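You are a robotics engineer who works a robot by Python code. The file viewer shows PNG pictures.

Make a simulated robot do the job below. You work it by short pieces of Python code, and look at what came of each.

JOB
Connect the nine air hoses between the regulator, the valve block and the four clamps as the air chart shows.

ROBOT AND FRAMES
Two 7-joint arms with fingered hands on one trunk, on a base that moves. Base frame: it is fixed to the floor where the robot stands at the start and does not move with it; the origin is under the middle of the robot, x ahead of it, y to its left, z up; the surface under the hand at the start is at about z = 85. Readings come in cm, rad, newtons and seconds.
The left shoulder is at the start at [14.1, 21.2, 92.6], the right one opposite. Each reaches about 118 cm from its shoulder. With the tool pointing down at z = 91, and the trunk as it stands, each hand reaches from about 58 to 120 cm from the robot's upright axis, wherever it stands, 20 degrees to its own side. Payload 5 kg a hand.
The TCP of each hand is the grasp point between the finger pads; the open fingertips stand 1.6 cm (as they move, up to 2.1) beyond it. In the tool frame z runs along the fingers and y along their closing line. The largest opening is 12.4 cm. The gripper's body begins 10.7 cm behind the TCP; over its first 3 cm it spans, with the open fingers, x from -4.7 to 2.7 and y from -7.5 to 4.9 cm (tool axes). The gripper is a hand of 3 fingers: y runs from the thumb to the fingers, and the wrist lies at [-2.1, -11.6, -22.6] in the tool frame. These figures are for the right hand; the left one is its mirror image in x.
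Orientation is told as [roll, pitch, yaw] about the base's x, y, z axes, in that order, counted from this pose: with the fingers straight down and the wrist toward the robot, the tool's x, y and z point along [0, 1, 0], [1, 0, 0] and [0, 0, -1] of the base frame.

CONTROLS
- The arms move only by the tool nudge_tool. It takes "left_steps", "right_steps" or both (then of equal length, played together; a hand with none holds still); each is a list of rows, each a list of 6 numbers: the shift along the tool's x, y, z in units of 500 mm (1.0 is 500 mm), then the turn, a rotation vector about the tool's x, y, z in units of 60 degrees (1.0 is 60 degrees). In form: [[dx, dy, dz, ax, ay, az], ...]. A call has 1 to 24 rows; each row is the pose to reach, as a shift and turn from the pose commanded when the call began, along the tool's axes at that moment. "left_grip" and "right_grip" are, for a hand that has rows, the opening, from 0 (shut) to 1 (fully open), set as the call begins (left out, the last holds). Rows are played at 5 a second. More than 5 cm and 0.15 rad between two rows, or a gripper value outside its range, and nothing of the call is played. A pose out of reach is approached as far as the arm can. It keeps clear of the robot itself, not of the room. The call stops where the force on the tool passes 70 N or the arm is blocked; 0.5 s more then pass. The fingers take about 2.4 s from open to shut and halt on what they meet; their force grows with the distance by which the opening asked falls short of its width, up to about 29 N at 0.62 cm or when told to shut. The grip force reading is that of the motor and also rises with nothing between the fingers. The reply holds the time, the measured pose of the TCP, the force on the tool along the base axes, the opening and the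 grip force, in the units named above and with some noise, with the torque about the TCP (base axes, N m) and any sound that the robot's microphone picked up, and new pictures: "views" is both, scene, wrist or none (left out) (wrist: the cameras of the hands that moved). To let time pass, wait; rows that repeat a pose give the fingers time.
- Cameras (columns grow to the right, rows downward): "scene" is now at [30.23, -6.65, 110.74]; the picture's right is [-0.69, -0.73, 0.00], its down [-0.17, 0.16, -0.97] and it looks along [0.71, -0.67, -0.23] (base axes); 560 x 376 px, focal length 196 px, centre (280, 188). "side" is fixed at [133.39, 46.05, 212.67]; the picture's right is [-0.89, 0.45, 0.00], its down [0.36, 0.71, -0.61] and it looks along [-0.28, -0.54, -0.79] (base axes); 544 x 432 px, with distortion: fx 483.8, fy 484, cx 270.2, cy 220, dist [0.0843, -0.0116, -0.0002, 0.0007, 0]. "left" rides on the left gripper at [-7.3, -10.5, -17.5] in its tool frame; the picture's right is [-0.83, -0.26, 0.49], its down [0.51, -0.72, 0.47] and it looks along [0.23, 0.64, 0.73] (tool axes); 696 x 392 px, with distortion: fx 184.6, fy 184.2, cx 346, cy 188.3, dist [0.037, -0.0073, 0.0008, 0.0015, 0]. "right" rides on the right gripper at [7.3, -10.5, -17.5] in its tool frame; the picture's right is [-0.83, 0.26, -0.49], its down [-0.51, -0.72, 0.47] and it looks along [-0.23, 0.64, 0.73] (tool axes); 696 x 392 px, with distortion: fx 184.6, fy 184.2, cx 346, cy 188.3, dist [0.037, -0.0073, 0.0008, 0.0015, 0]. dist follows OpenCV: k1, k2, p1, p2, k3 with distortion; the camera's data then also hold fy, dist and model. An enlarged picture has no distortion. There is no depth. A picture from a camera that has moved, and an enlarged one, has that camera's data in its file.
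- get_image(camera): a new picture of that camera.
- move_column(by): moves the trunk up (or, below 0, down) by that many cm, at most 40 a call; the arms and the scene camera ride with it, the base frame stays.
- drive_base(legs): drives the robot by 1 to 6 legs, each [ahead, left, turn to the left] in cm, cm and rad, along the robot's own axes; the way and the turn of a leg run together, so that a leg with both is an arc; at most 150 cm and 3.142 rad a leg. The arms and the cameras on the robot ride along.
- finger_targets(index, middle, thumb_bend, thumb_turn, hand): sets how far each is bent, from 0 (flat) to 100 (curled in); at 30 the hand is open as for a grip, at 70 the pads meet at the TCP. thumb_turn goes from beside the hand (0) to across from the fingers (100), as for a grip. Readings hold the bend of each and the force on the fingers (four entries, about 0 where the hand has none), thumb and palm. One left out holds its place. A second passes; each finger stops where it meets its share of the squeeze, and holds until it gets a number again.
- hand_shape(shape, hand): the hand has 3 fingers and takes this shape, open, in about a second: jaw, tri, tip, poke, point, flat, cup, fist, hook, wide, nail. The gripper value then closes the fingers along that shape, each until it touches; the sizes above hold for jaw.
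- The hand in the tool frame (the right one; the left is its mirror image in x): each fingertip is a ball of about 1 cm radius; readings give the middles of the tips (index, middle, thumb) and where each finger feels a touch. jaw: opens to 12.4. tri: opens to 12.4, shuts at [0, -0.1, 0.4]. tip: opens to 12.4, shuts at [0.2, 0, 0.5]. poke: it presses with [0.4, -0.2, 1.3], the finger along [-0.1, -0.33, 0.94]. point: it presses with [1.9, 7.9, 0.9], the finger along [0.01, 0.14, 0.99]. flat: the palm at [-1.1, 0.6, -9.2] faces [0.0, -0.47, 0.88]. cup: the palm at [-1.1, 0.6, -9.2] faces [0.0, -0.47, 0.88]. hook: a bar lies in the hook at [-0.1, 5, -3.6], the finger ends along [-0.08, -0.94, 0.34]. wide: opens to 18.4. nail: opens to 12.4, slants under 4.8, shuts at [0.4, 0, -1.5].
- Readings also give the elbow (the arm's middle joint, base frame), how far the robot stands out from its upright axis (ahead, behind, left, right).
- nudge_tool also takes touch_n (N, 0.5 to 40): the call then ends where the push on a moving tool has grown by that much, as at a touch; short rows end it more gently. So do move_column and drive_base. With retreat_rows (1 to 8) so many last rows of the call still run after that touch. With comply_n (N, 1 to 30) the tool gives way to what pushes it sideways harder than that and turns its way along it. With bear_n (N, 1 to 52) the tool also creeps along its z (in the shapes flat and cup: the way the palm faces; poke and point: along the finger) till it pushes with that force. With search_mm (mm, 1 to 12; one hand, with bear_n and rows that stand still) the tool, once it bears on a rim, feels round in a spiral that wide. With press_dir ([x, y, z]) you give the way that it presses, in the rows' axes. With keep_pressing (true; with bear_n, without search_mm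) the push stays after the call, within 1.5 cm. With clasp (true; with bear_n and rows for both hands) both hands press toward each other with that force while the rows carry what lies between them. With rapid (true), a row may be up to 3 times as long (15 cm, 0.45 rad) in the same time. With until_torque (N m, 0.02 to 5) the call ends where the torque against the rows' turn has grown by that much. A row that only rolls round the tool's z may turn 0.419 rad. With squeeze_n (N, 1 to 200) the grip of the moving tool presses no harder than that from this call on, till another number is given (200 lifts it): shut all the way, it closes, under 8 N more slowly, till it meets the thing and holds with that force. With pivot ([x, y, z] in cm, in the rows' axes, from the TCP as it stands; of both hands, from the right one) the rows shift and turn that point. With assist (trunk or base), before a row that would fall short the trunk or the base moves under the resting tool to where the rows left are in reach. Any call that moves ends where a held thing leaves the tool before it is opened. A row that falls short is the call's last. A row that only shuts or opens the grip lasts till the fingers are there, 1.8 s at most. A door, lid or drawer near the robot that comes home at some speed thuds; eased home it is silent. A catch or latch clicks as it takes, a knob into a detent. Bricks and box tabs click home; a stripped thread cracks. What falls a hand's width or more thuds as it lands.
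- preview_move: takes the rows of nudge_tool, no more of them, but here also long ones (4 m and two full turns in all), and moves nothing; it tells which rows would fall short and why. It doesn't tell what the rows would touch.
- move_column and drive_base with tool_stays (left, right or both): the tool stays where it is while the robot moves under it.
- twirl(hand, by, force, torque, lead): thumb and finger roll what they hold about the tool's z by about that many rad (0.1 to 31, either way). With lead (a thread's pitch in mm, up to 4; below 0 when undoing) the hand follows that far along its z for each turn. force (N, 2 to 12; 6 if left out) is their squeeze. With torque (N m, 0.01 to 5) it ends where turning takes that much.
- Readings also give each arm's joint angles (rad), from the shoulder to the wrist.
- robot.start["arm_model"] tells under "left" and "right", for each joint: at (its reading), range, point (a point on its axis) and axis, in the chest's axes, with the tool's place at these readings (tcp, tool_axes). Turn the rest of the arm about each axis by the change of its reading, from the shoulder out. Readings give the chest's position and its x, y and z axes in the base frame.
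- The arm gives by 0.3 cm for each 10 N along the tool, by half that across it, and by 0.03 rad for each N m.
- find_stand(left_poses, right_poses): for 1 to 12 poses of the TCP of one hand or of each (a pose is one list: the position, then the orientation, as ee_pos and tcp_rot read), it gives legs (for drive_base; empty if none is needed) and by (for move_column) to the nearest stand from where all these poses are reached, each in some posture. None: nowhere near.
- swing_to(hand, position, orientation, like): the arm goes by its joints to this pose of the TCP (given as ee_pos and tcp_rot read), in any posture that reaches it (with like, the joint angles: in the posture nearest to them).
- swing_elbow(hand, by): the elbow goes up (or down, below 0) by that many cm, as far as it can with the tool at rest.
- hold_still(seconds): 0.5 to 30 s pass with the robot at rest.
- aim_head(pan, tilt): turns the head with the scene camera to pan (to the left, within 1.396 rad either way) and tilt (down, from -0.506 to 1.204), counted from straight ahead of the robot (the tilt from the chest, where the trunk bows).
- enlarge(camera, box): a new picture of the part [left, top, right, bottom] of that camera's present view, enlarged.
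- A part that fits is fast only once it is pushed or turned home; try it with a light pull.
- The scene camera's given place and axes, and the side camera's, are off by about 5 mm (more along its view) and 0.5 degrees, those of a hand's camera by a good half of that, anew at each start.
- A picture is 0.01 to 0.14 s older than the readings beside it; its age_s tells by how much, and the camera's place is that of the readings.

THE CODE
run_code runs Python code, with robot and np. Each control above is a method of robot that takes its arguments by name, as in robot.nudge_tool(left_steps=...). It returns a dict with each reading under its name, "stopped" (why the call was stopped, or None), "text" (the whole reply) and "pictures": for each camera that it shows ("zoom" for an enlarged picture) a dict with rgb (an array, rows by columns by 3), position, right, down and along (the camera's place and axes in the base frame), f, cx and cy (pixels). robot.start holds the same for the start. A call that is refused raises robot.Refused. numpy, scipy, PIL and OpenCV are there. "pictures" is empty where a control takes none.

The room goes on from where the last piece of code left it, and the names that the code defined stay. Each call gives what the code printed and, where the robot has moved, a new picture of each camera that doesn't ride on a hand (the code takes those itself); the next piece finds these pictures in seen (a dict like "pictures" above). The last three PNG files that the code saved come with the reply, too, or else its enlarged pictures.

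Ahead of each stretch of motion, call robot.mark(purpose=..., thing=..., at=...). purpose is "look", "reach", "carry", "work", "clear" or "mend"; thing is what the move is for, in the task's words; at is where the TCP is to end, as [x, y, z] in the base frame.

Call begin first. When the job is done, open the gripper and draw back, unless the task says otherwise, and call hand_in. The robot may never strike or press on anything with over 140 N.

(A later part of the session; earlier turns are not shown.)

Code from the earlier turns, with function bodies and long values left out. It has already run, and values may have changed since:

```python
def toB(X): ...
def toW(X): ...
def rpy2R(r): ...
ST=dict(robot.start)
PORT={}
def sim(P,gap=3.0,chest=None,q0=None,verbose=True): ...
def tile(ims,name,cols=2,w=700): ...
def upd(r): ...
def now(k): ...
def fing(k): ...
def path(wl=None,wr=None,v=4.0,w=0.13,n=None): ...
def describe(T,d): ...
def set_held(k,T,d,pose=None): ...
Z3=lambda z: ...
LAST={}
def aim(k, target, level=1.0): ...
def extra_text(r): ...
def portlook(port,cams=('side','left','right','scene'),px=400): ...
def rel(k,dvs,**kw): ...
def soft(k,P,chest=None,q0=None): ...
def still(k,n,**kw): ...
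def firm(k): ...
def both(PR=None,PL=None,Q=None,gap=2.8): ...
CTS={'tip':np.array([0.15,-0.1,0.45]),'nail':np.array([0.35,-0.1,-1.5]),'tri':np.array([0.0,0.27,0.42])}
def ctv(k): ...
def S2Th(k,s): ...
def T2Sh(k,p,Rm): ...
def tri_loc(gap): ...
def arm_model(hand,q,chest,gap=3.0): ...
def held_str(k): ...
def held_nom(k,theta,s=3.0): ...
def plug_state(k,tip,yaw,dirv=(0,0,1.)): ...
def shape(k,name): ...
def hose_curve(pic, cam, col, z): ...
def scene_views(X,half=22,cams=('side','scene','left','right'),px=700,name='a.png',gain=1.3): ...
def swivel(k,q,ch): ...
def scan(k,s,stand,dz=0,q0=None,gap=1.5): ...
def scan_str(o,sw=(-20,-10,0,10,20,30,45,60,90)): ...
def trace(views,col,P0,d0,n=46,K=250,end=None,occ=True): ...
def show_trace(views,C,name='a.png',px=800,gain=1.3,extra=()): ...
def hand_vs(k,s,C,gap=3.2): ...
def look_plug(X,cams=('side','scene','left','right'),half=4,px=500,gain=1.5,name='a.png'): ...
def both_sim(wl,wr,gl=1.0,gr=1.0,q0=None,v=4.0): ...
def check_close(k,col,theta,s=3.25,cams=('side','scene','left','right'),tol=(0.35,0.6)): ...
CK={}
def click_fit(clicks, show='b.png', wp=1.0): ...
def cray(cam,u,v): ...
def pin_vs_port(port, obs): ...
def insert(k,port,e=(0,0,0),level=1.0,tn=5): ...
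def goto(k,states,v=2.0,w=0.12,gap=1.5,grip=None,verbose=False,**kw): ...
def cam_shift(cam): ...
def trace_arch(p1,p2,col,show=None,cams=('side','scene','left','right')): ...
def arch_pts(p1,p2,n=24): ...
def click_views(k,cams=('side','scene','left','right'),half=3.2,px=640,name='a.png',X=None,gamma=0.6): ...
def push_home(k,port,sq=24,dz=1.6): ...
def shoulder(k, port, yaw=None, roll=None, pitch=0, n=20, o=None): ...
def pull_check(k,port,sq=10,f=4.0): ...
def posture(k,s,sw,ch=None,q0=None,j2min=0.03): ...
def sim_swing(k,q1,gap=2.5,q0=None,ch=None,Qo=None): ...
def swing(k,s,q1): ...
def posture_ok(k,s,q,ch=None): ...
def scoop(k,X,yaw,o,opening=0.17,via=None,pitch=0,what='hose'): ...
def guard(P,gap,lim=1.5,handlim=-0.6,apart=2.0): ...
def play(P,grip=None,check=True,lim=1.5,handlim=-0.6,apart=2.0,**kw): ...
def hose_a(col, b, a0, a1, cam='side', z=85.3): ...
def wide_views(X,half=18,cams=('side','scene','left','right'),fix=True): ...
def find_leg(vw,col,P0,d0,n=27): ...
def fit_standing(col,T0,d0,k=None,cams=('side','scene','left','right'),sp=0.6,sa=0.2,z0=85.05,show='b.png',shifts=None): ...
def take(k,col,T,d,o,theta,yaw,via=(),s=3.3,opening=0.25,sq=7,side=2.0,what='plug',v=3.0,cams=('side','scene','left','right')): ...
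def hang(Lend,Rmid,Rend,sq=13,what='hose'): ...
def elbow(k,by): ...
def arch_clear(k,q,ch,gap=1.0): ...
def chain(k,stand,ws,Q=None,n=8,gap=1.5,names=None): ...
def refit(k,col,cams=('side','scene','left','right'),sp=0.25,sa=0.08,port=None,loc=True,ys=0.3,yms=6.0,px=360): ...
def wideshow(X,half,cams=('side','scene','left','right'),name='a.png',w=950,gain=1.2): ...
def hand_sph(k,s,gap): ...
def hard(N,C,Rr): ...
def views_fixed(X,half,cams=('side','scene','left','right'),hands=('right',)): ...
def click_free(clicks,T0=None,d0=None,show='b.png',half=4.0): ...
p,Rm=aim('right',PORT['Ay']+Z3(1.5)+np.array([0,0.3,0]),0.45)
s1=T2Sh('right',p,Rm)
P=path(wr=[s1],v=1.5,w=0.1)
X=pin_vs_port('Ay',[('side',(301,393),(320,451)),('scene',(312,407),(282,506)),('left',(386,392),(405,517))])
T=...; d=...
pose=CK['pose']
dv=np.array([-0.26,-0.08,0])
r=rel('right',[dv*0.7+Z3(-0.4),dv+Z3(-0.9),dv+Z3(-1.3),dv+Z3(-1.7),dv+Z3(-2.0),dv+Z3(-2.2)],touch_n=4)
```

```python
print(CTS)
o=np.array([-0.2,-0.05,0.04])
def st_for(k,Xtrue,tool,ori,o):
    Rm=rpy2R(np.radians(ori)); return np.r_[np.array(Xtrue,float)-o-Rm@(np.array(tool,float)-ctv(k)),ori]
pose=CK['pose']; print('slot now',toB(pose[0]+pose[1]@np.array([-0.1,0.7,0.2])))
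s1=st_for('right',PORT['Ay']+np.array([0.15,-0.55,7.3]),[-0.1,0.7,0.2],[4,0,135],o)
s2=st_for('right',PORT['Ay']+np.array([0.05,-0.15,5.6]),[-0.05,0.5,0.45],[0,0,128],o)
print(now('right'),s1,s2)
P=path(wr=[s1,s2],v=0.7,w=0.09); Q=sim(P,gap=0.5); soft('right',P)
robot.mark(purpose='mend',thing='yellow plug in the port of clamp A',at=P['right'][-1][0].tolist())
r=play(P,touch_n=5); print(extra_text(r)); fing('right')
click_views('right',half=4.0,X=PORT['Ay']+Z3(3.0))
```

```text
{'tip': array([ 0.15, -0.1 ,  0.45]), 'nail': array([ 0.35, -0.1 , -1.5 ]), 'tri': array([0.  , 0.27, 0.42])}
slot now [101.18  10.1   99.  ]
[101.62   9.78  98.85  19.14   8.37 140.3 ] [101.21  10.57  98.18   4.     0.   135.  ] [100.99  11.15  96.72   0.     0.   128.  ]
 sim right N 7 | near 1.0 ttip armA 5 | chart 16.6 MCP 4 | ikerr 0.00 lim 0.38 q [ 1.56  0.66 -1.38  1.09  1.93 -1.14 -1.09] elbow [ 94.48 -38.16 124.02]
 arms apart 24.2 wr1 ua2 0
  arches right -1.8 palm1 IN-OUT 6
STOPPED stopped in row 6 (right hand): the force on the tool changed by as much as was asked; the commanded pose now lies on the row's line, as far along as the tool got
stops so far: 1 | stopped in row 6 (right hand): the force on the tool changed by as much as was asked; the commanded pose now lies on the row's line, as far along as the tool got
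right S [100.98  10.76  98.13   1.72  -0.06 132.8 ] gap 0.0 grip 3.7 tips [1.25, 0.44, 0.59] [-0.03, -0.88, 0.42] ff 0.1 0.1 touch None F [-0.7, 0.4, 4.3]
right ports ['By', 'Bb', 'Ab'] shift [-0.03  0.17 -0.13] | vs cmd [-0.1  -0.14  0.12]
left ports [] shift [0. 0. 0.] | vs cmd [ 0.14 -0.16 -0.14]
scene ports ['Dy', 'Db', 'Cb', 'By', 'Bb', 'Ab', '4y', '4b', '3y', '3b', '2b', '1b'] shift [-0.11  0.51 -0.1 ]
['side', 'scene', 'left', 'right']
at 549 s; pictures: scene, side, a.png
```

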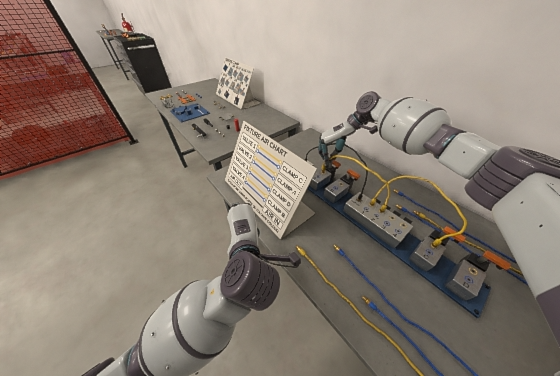

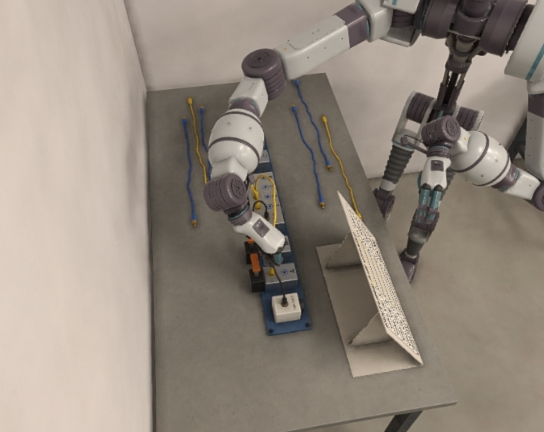

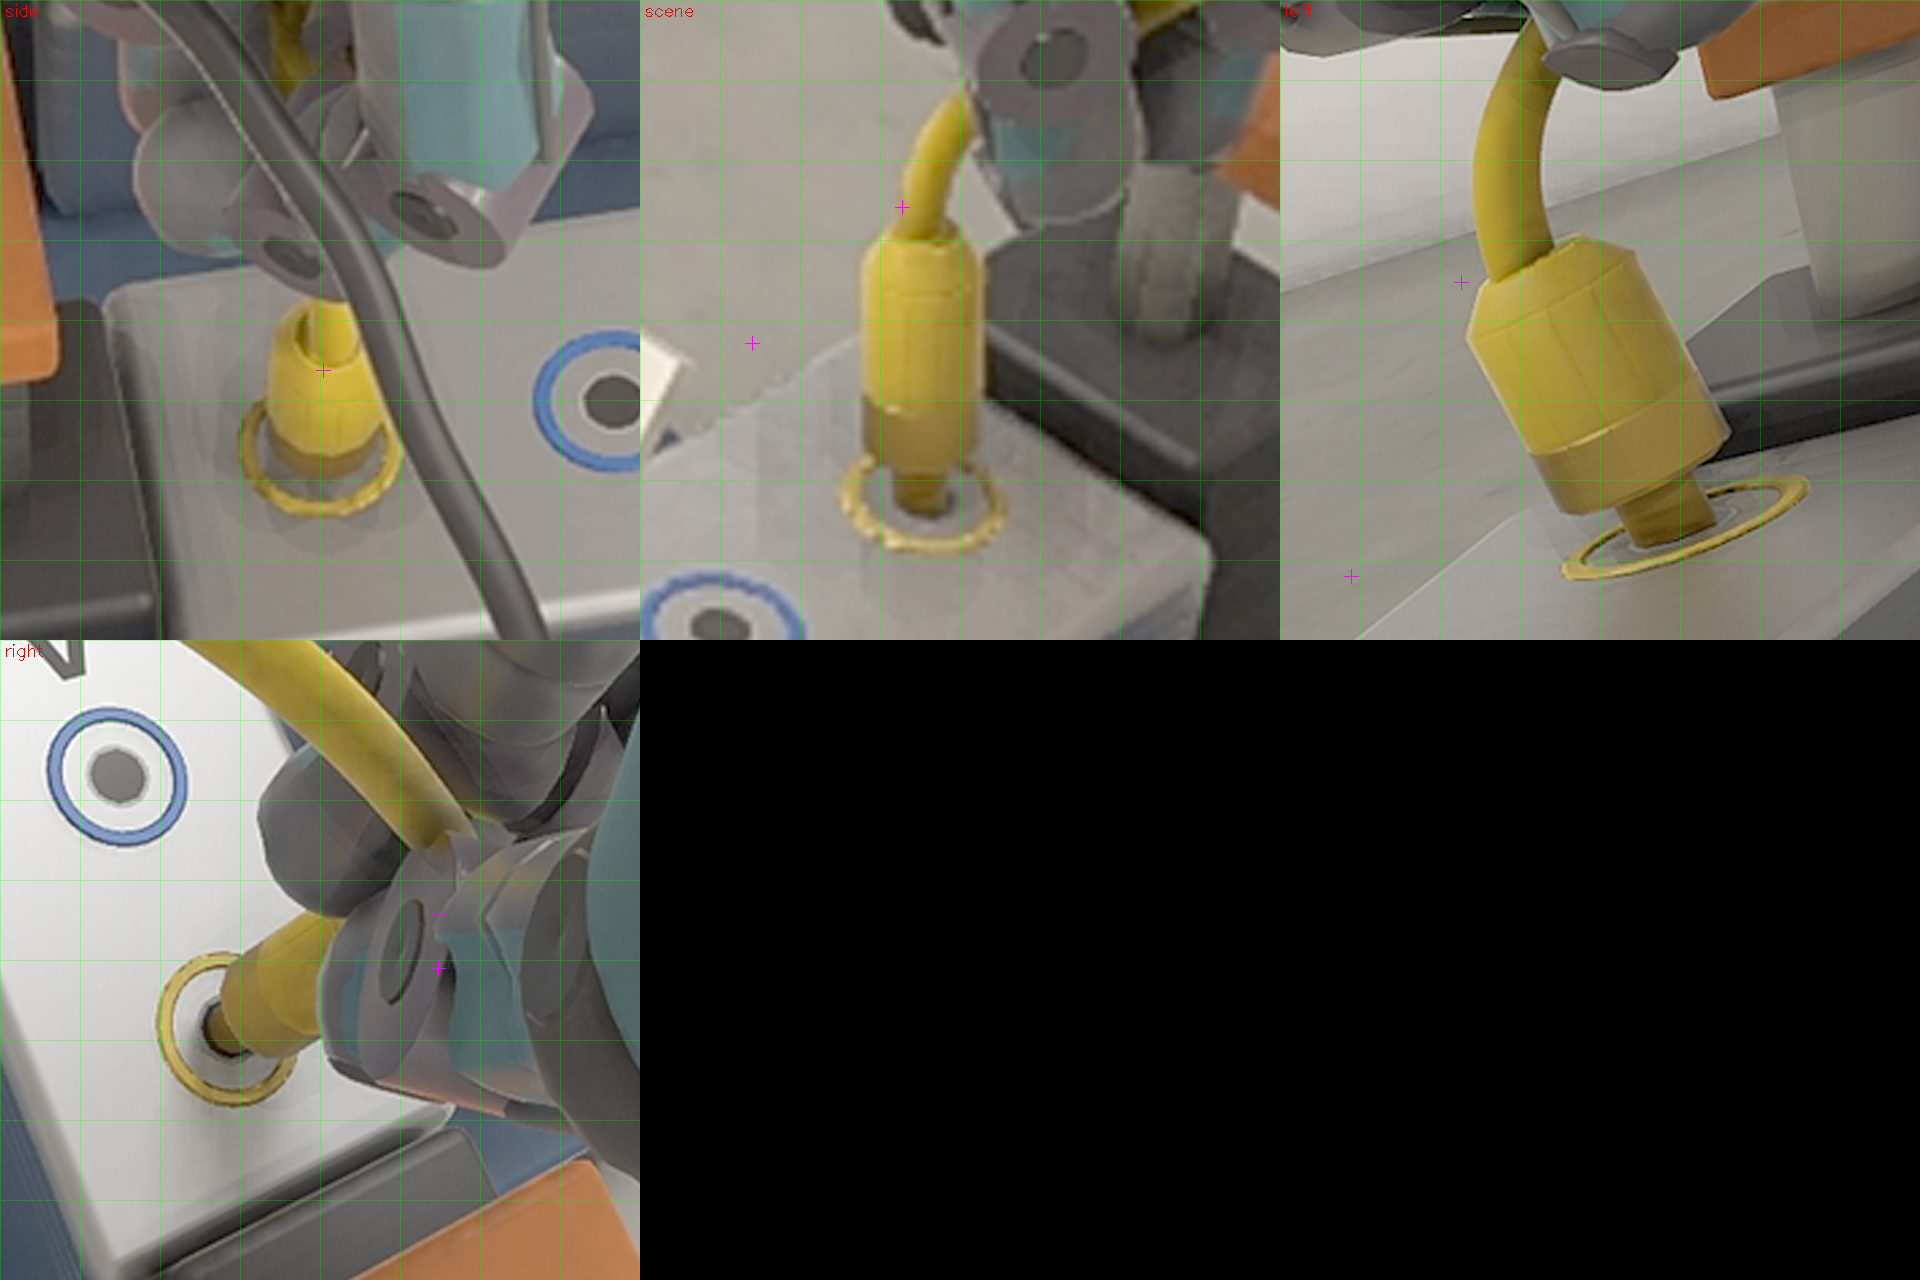

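```python
print({k:v for k,v in ST.items() if k.startswith('right') and 'joint' not in k})
r=rel('right',[Z3(0.3),Z3(0.45)]); fing('right')
click_views('right',half=4.0,X=PORT['Ay']+Z3(4.0),px=500)
```

```text
{'right_ee_pos': [99.82, -19.58, 98.55], 'right_tcp_rot': [0.03, -0.001, 2.02], 'right_wrist_force': [-0.7, 0.4, 4.3], 'right_torque': [0.06, -0.02, -0.02], 'right_finger_gap': 0.0, 'right_grip_force': 3.7, 'right_shape': 'tri', 'right_bend': [70.0, 72.0, 70.0, 100.0], 'right_finger forces': [0.1, 0.0, 0.0, 0.0, 0.1, 0.0], 'right_fingertips': [[1.25, 0.44, 0.59], [-1.26, 0.15, 0.41], [-0.03, -0.88, 0.42]], 'right_elbow': [78.82, -63.02, 124.09]}
  > stops so far: 1
right S [101.06  10.5   98.63   1.72  -0.11 132.17] gap 0.0 grip 4.0 tips [1.25, 0.44, 0.59] [-0.03, -0.88, 0.42] ff 0.1 0.0 touch None F [-0.1, -1.0, 1.9]
right ports ['By', 'Bb', 'Ab'] shift [-0.03  0.08 -0.06] | vs cmd [-0.13  0.09 -0.15]
left ports [] shift [0. 0. 0.] | vs cmd [ 0.13 -0.12 -0.14]
scene ports ['Dy', 'Db', 'Cb', 'By', 'Bb', 'Ab', '4y', '4b', '3y', '3b', '2b', '1b'] shift [-0.1  0.5 -0.1]
['side', 'scene', 'left', 'right']
at 549 s; pictures: scene, side, a.png
```

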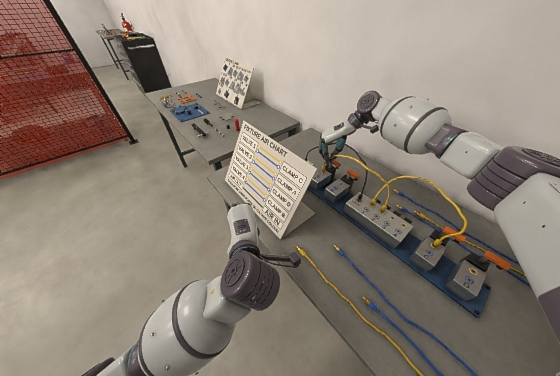

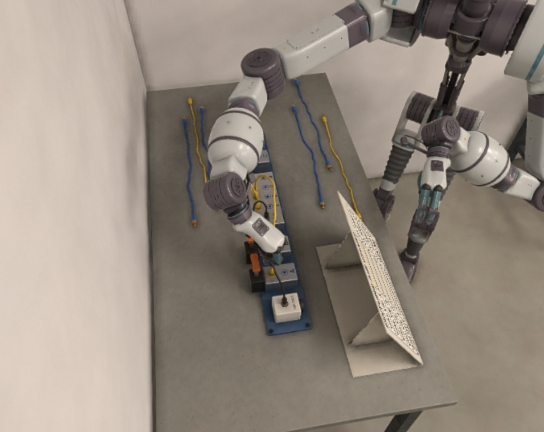

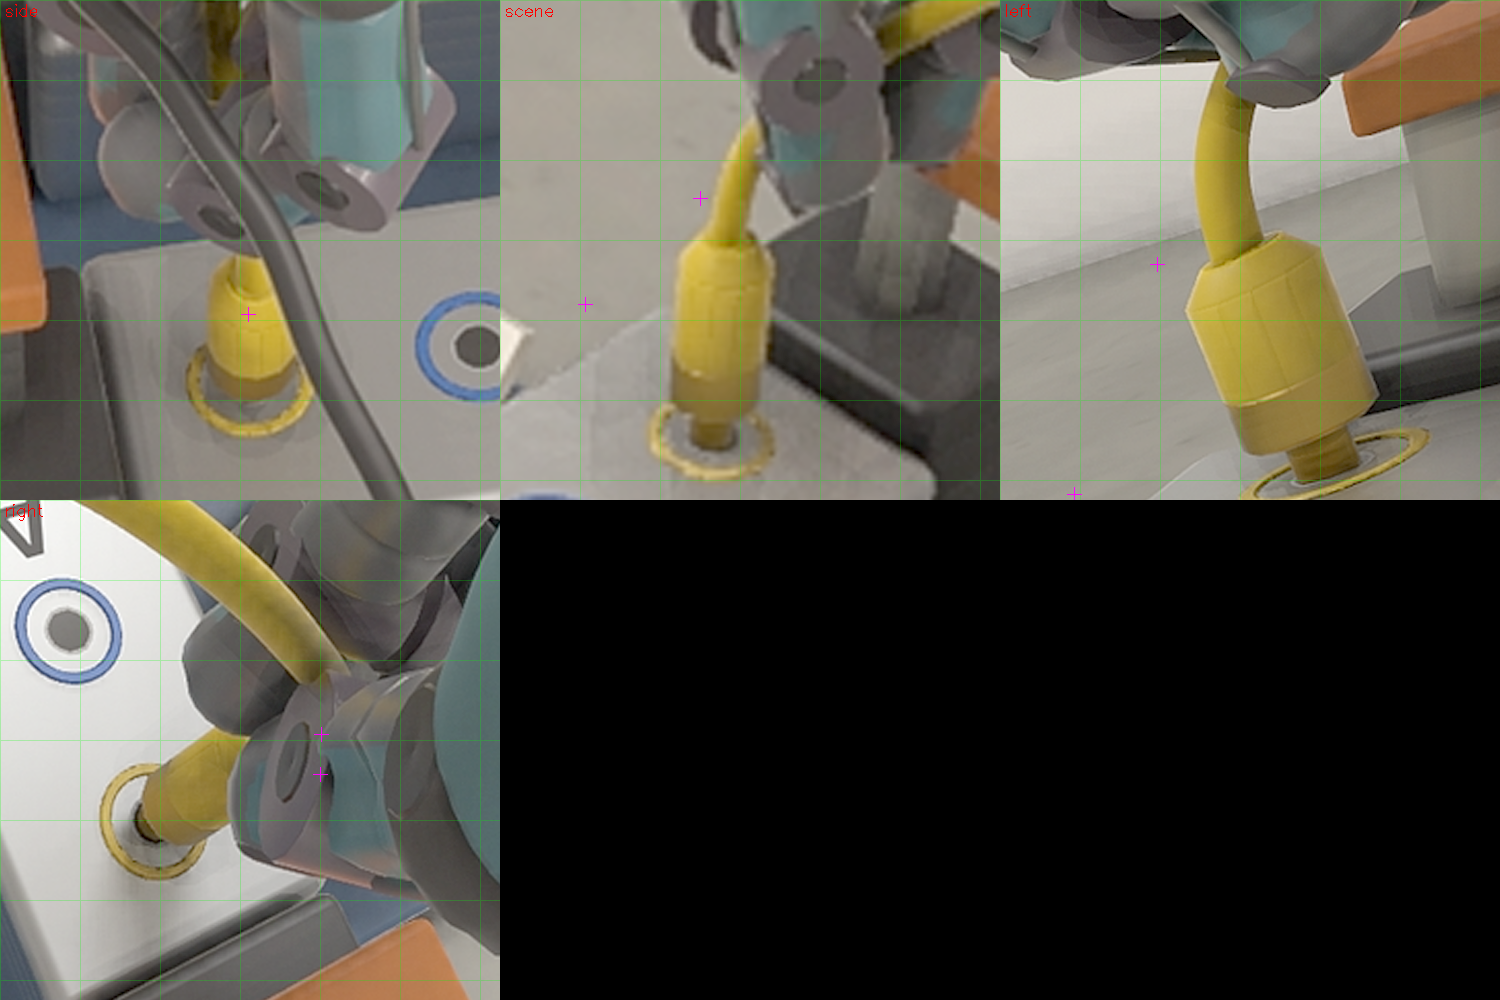

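```python
r=upd(robot.finger_targets(hand='right',middle=57)); print(extra_text(r)); fing('right'); print(ST['right_fingertips'],ST['right_bend'],ST['right_shape'])
click_views('right',half=4.5,X=PORT['Ay']+Z3(4.5),px=560)
```

```text
stops so far: 1
right S [101.06  10.5   98.64   1.83  -0.11 132.34] gap 0.31 grip 0.0 tips [1.25, 0.44, 0.59] [-0.12, -0.69, 0.4] ff 0.0 0.1 touch None F [-0.03, -0.13, 1.36]
[[1.25, 0.44, 0.59], [-1.15, 0.25, 0.38], [-0.12, -0.69, 0.4]] [70.0, 71.0, 70.0, 100.0] fingers
right ports ['By', 'Bb', 'Ab'] shift [-0.02  0.08 -0.06] | vs cmd [-0.14  0.09 -0.14]
left ports [] shift [0. 0. 0.] | vs cmd [ 0.12 -0.12 -0.13]
scene ports ['Dy', 'Db', 'Cb', 'By', 'Bb', 'Ab', '4y', '4b', '3y', '3b', '2b', '1b'] shift [-0.1   0.51 -0.1 ]
['side', 'scene', 'left', 'right']
at 550 s; pictures: scene, side, a.png
```

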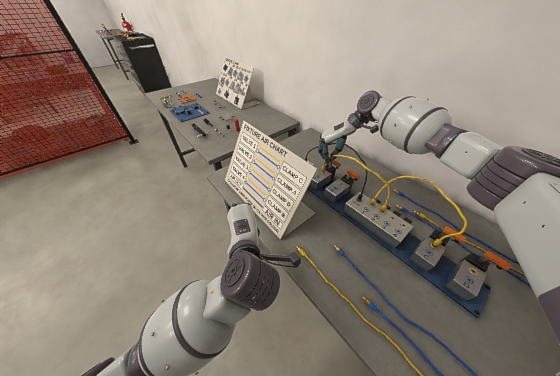

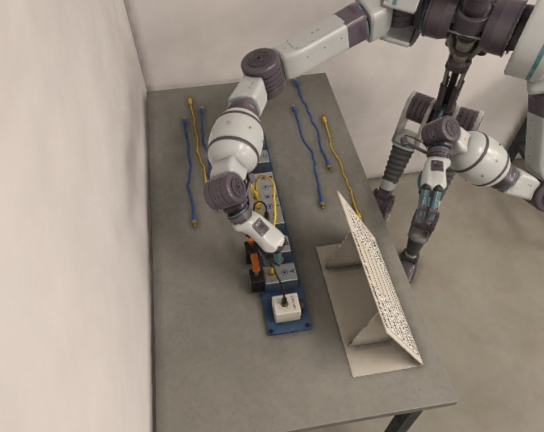

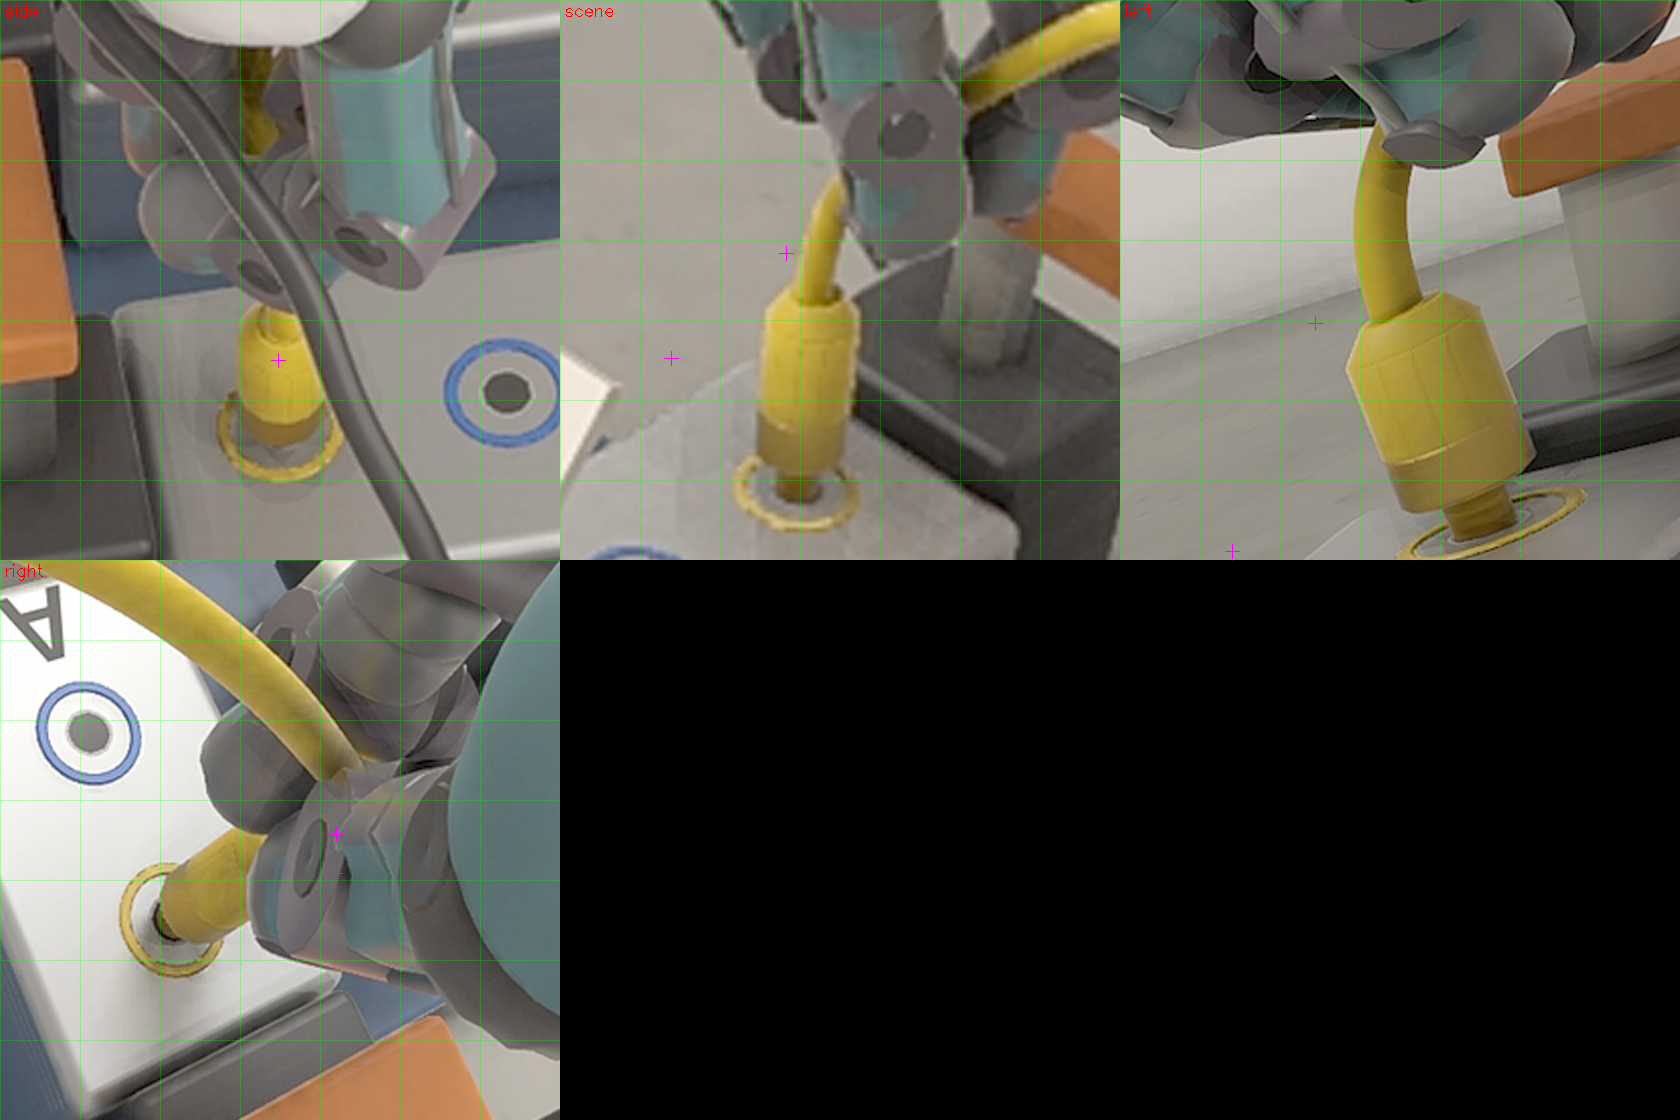

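```python
r=still('right',1,squeeze_n=25); fing('right')
r=upd(robot.finger_targets(hand='right',middle=57)); print(extra_text(r)); fing('right'); print(ST['right_fingertips'],ST['right_bend'],ST['right_shape'])
click_views('right',half=4.5,X=PORT['Ay']+Z3(4.5),px=560)
```

```text
> stops so far: 1
right S [101.05  10.5   98.64   1.83  -0.11 132.34] gap 0.35 grip 0.2 tips [1.25, 0.44, 0.59] [-0.02, -0.7, 0.42] ff 0.1 0.0 touch None F [-0.14, -0.2, 1.12]
stops so far: 1
right S [101.06  10.49  98.62   1.83  -0.11 132.34] gap 0.32 grip 0.1 tips [1.25, 0.44, 0.59] [-0.02, -0.7, 0.42] ff 0.0 0.0 touch None F [-0.35, -0.24, 1.02]
[[1.25, 0.44, 0.59], [-1.48, 3.16, 0.43], [-0.02, -0.7, 0.42]] [70.0, 56.0, 70.0, 100.0] fingers
right ports ['By', 'Bb', 'Ab'] shift [-0.03  0.08 -0.06] | vs cmd [-0.14  0.1  -0.15]
left ports [] shift [0. 0. 0.] | vs cmd [ 0.11 -0.12 -0.13]
scene ports ['Dy', 'Db', 'Cb', 'By', 'Bb', 'Ab', '4y', '4b', '3y', '3b', '2b', '1b'] shift [-0.11  0.51 -0.1 ]
['side', 'scene', 'left', 'right']
at 552 s; pictures: scene, side, a.png
```

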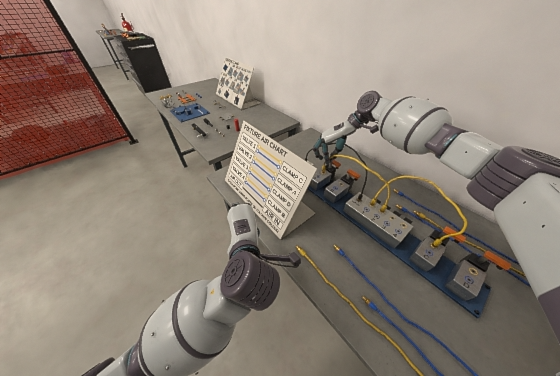

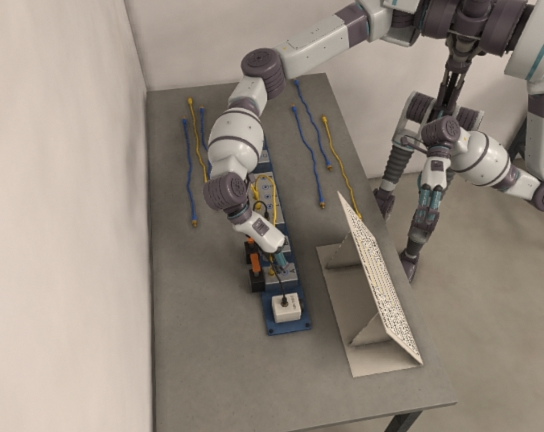

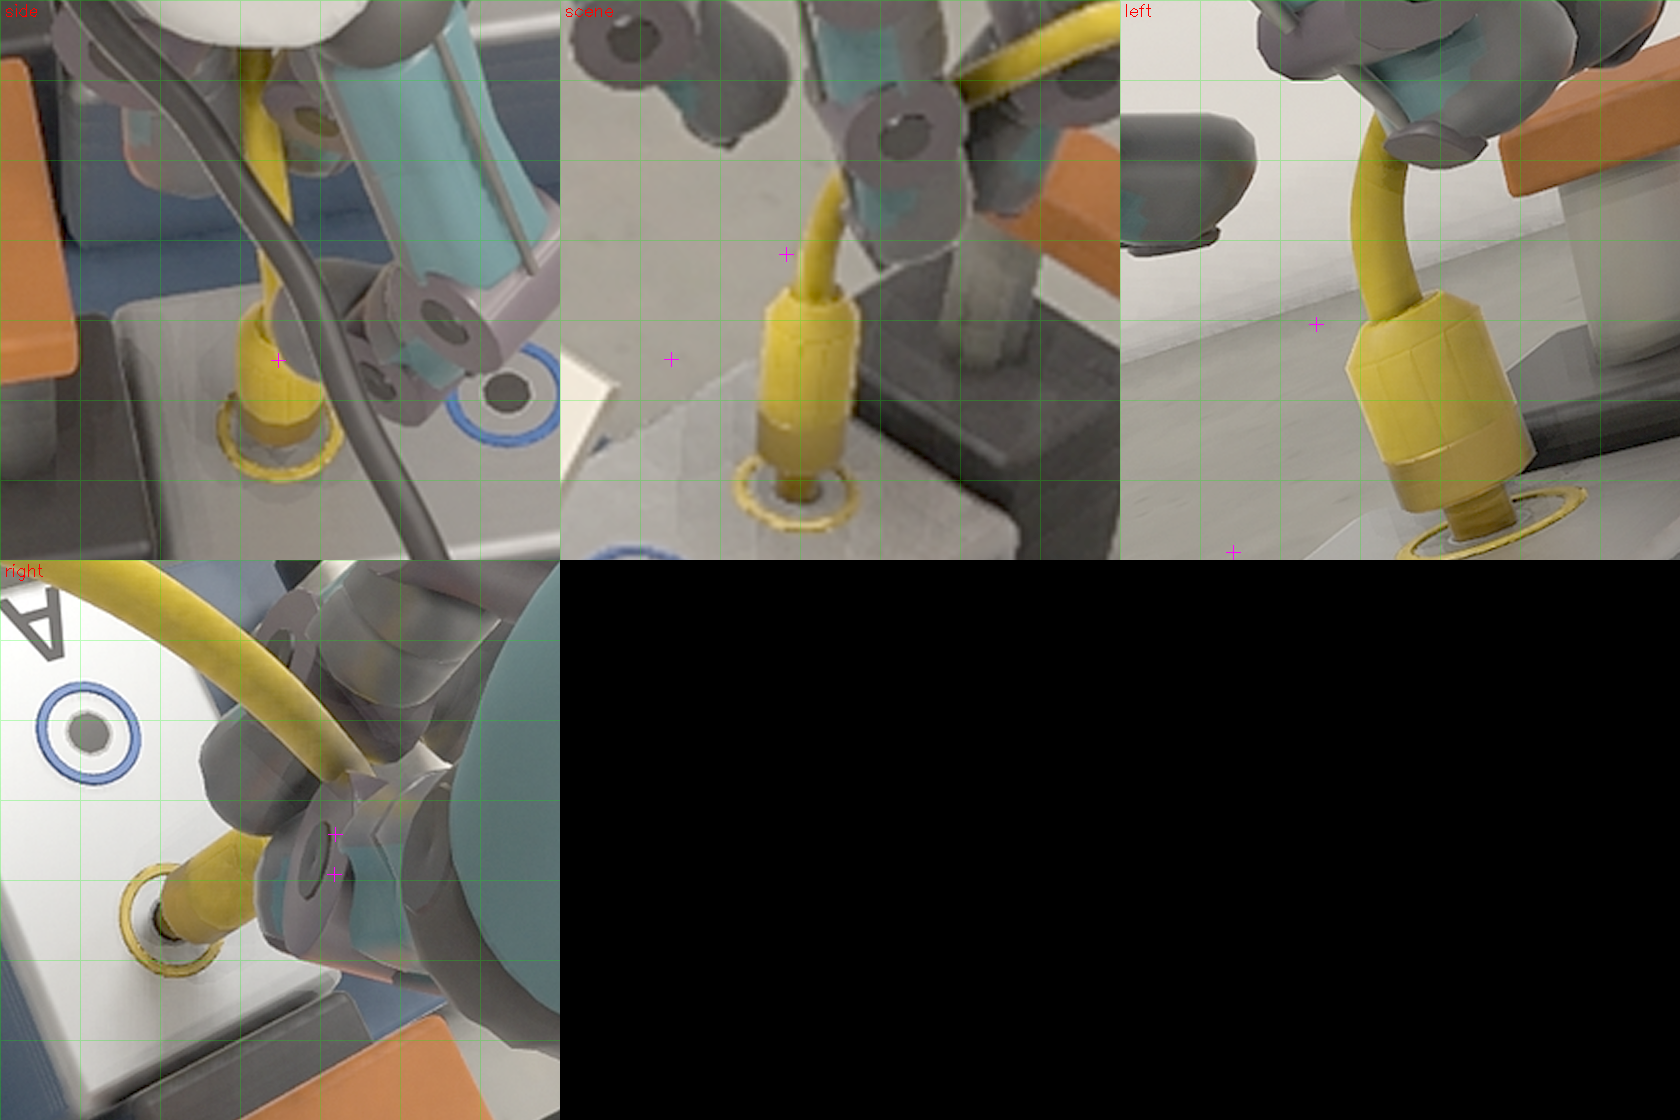

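```python
r=upd(robot.finger_targets(hand='right',index=68.5,thumb_bend=67.5)); print(extra_text(r)); fing('right'); print(ST['right_fingertips'],ST['right_bend'],ST['right_shape'])
click_views('right',half=4.5,X=PORT['Ay']+Z3(4.5),px=560)
```

```text
stops so far: 1
right S [101.1   10.55  98.46   1.83  -0.11 132.34] gap 2.54 grip 0.1 tips [0.93, 2.39, 0.93] [-0.02, -1.49, 0.29] ff 0.2 0.0 touch None F [-0.15, -0.27, 0.08]
[[0.93, 2.39, 0.93], [-1.48, 3.16, 0.43], [-0.02, -1.49, 0.29]] [57.0, 56.0, 67.0, 100.0] fingers
right ports ['By', 'Bb', 'Ab'] shift [-0.03  0.08 -0.06] | vs cmd [-0.17  0.05 -0.03]
left ports [] shift [0. 0. 0.] | vs cmd [ 0.02 -0.14 -0.1 ]
scene ports ['Dy', 'Db', 'Cb', 'By', 'Bb', 'Ab', '4y', '4b', '3y', '3b', '2b', '1b'] shift [-0.11  0.51 -0.11]
['side', 'scene', 'left', 'right']
at 553 s; pictures: scene, side, a.png
```

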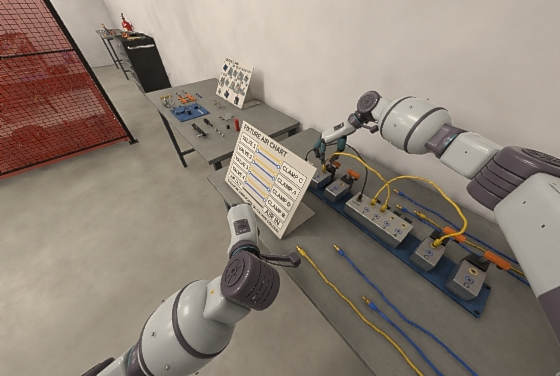

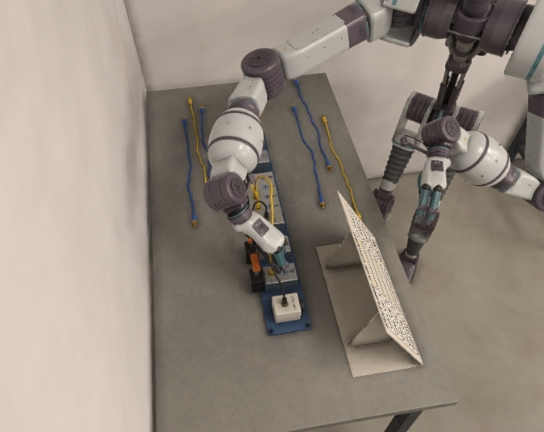

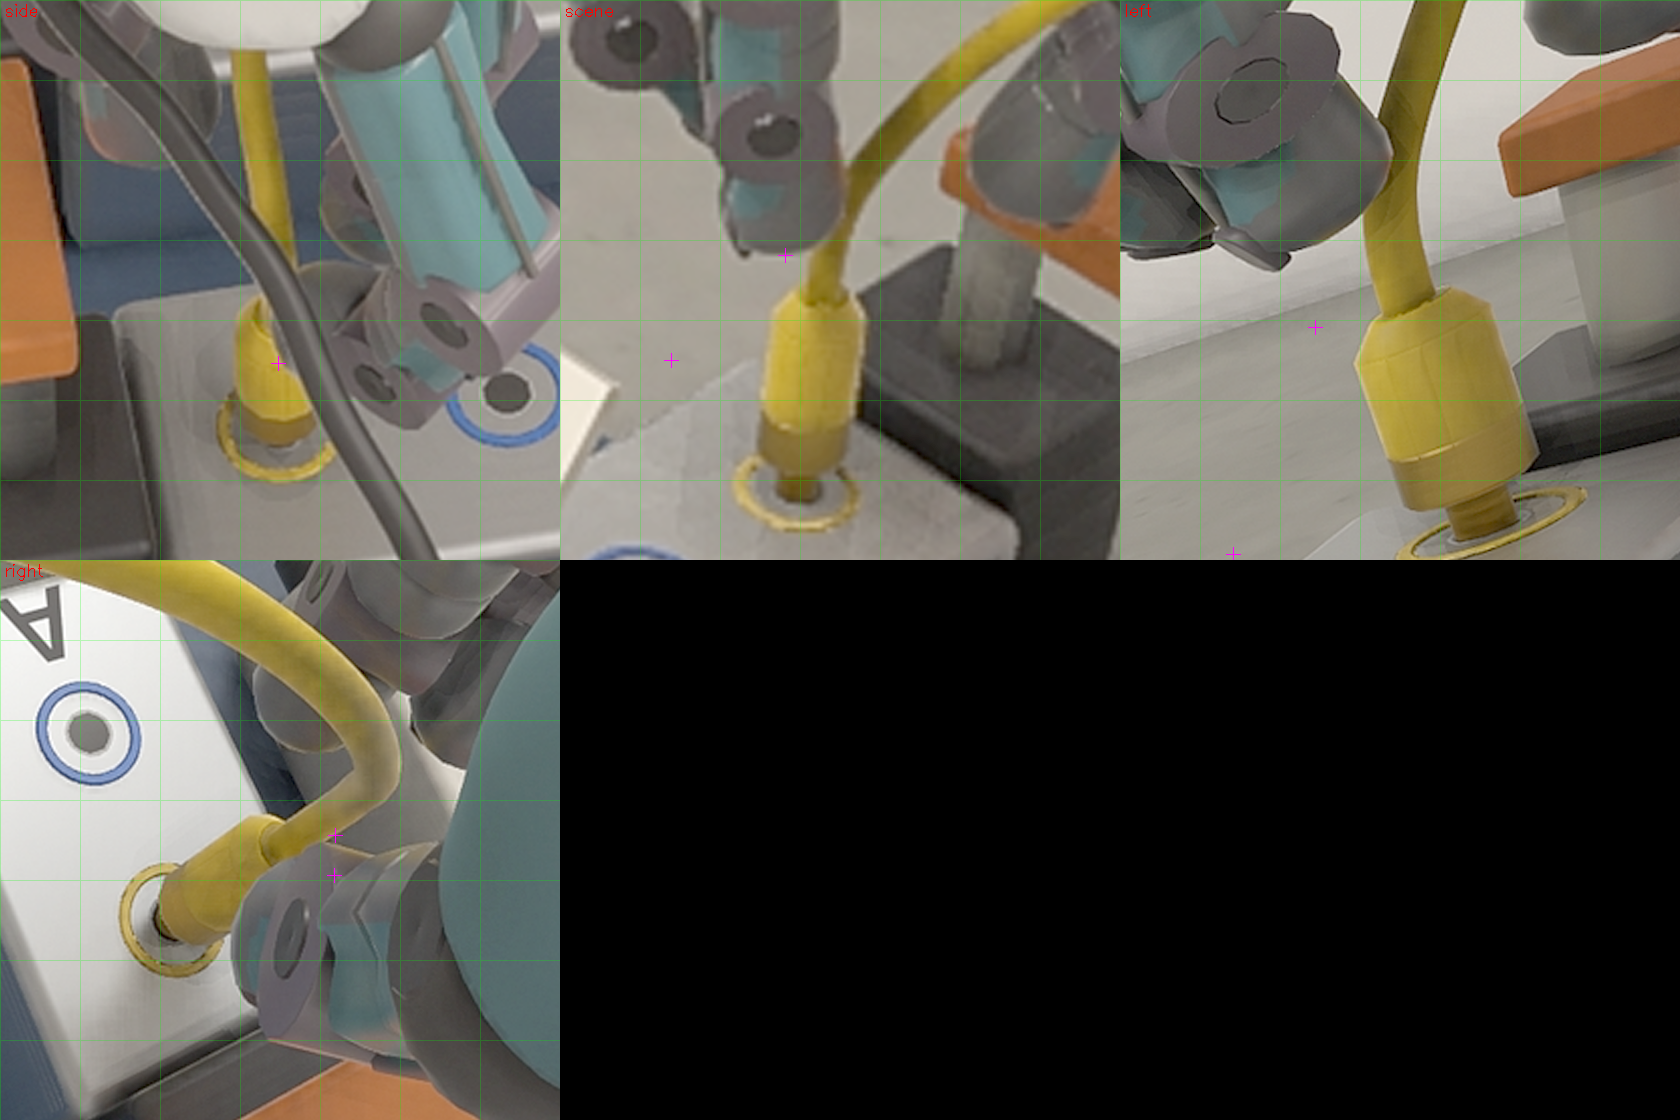

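```python
def tri_pt(obs):
    A=np.zeros((3,3)); b=np.zeros(3); rays=[]
    for cam,u,v in obs:
        o,vv=cray(cam,u,v); Pm=np.eye(3)-np.outer(vv,vv); A+=Pm; b+=Pm@o; rays.append((o,vv))
    X=np.linalg.solve(A,b); print('point',X,'miss',[round(float(np.linalg.norm(np.cross(X-o,vv))),2) for o,vv in rays]); return X
ring=tri_pt([('side',272,320),('scene',265,297),('right',280,285)])
B=PORT['Ay']+Z3(-0.2); d=(ring-B)/np.linalg.norm(ring-B); print(ring-PORT['Ay'],np.linalg.norm(ring-B),describe(B,d))
vw=views_fixed(PORT['Ay']+np.array([0,-3,9]),9)
C=trace(vw,'y',ring,d,n=16,K=500); show_trace(vw,C,name='a.png'); print(np.round(C-PORT['Ay'],1))
```

```text
point [100.74  11.78  95.03] miss [0.09, 0.03, 0.1]
[0.11 0.32 3.9 ] 4.111827968726435 tip [100.63  11.46  90.93] dir [0.03 0.08 1.  ] elev 85.3 az 71.5
right ports ['By', 'Bb', 'Ab'] shift [-0.03  0.08 -0.06] | vs cmd [-0.17  0.05 -0.03]
scene ports ['Dy', 'Db', 'Cb', 'By', 'Bb', 'Ab', '4y', '4b', '3y', '3b', '2b', '1b'] shift [-0.11  0.51 -0.11]
[[ 0.1  0.3  3.9]
 [ 0.1  0.2  4.9]
 [ 0.1 -0.   5.9]
 [ 0.2 -0.3  6.8]
 [ 0.3 -0.6  7.8]
 [ 0.4 -1.   8.7]
 [ 0.4 -1.5  9.6]
 [ 0.5 -1.9 10.5]
 [ 0.4 -2.6 11.2]
 [ 0.1 -3.2 12. ]
 [-0.3 -3.8 12.6]
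 [-0.6 -4.5 13.3]
 [-0.9 -5.2 14. ]
 [-1.1 -5.9 14.6]
 [-1.3 -6.8 15.1]
 [-1.5 -7.6 15.5]
 [-1.8 -8.5 16. ]]
at 553 s; pictures: a.png
```

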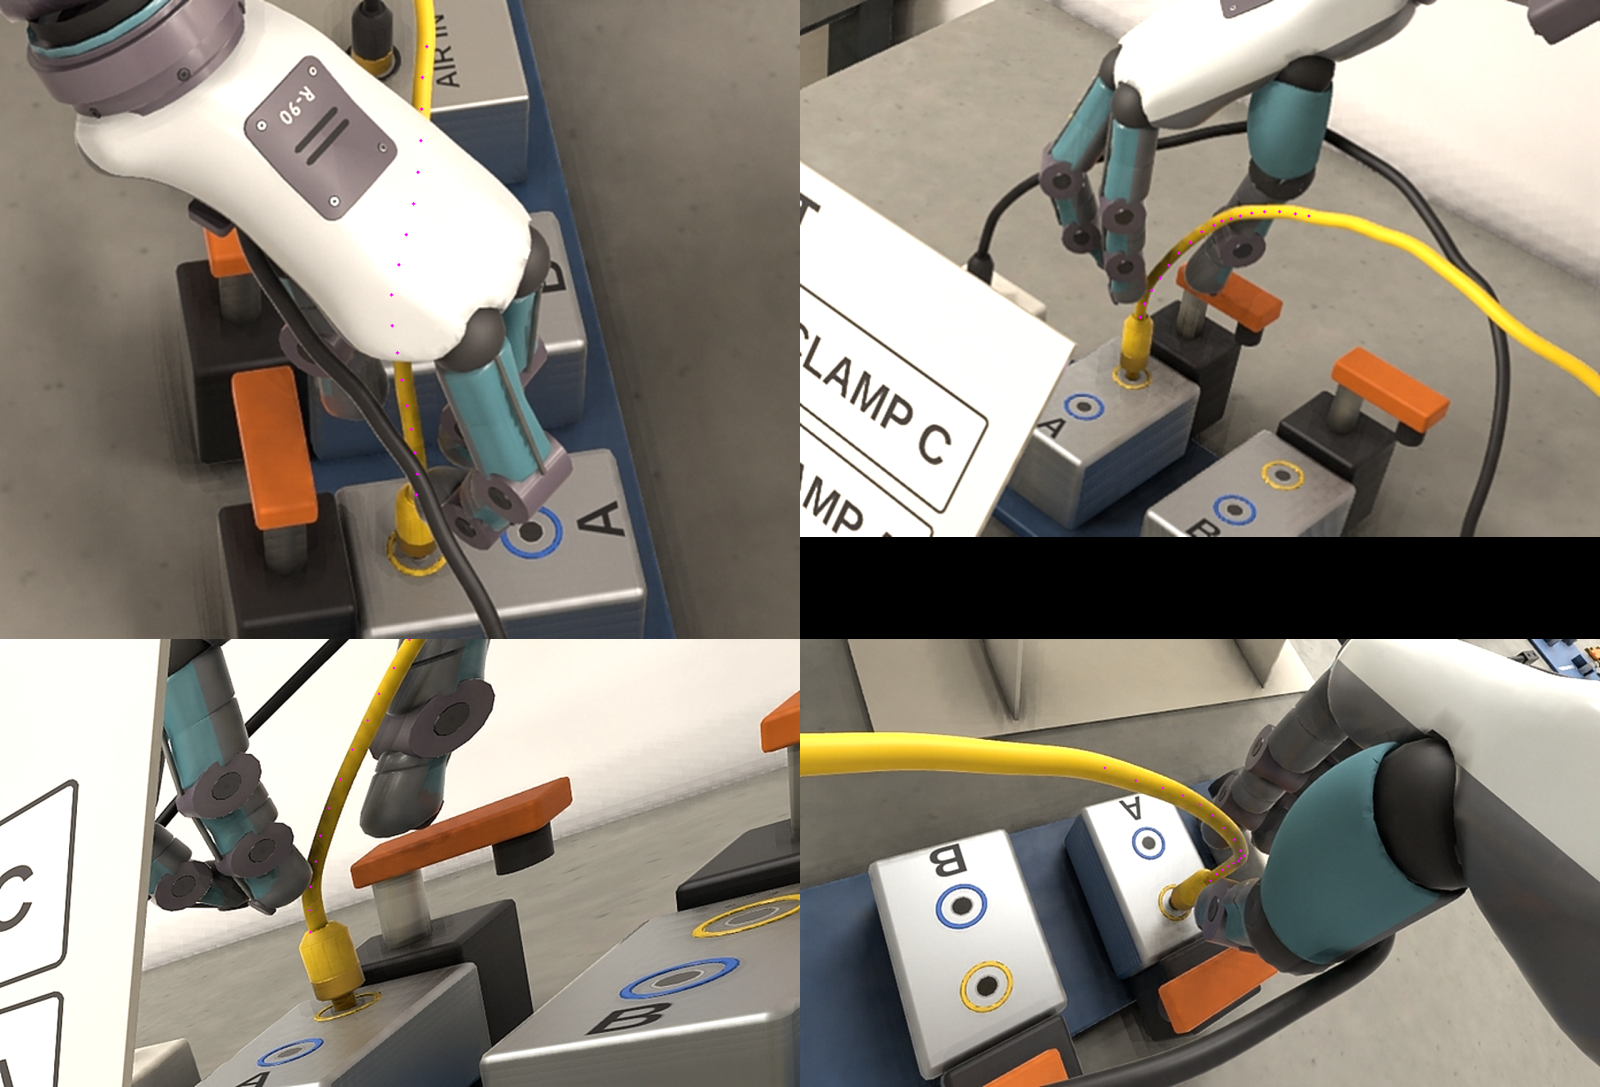

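```python
o=np.array([-0.18,0.06,-0.03])
tgt=st_for('right',PORT['Ay']+np.array([0.08,0.22,3.85]),[0,0.0,0.42],[3,0,126],o); print(tgt,now('right'))
mid=(now('right')+tgt)/2; mid[:2]=tgt[:2]+(mid[:2]-tgt[:2])*0.5
P=path(wr=[mid,tgt],v=1.2); Q=sim(P,gap=1.5); soft('right',P)
robot.mark(purpose='mend',thing='shoulder of the yellow plug in clamp A',at=P['right'][-1][0].tolist())
r=play(P,grip={'right':0.12}); print(extra_text(r)); fing('right'); print(ST['right_fingertips'],ST['right_bend'],ST['right_shape'])
tile(portlook('Ay'),'a.png',cols=4,w=400)
```

```text
[100.73  11.84  95.01   3.     0.   126.  ] [101.1   10.55  98.46   1.83  -0.11 132.34]
 sim right N 5 | near 0.3 tIP armA 4 | chart 16.5 MCP 0 | ikerr 0.00 lim 0.76 q [ 1.54  0.62 -1.35  1.02  1.93 -1.17 -1.07] elbow [ 93.67 -36.53 122.67]
 arms apart 27.6 wr1 ua2 3
  arches right -2.8 palm1 IN-OUT 4
stops so far: 1
right S [100.74  11.97  94.81   2.52   0.06 125.86] gap 1.47 grip 0.1 tips [1.2, 1.76, 0.53] [0.06, -1.8, 0.36] ff 0.1 0.2 touch None F [-0.5, -0.1, -0.3]
[[1.2, 1.76, 0.53], [-1.34, 1.76, 0.48], [0.06, -1.8, 0.36]] [65.0, 65.0, 65.0, 100.0] tri
at 554 s; pictures: scene, side, a.png
```

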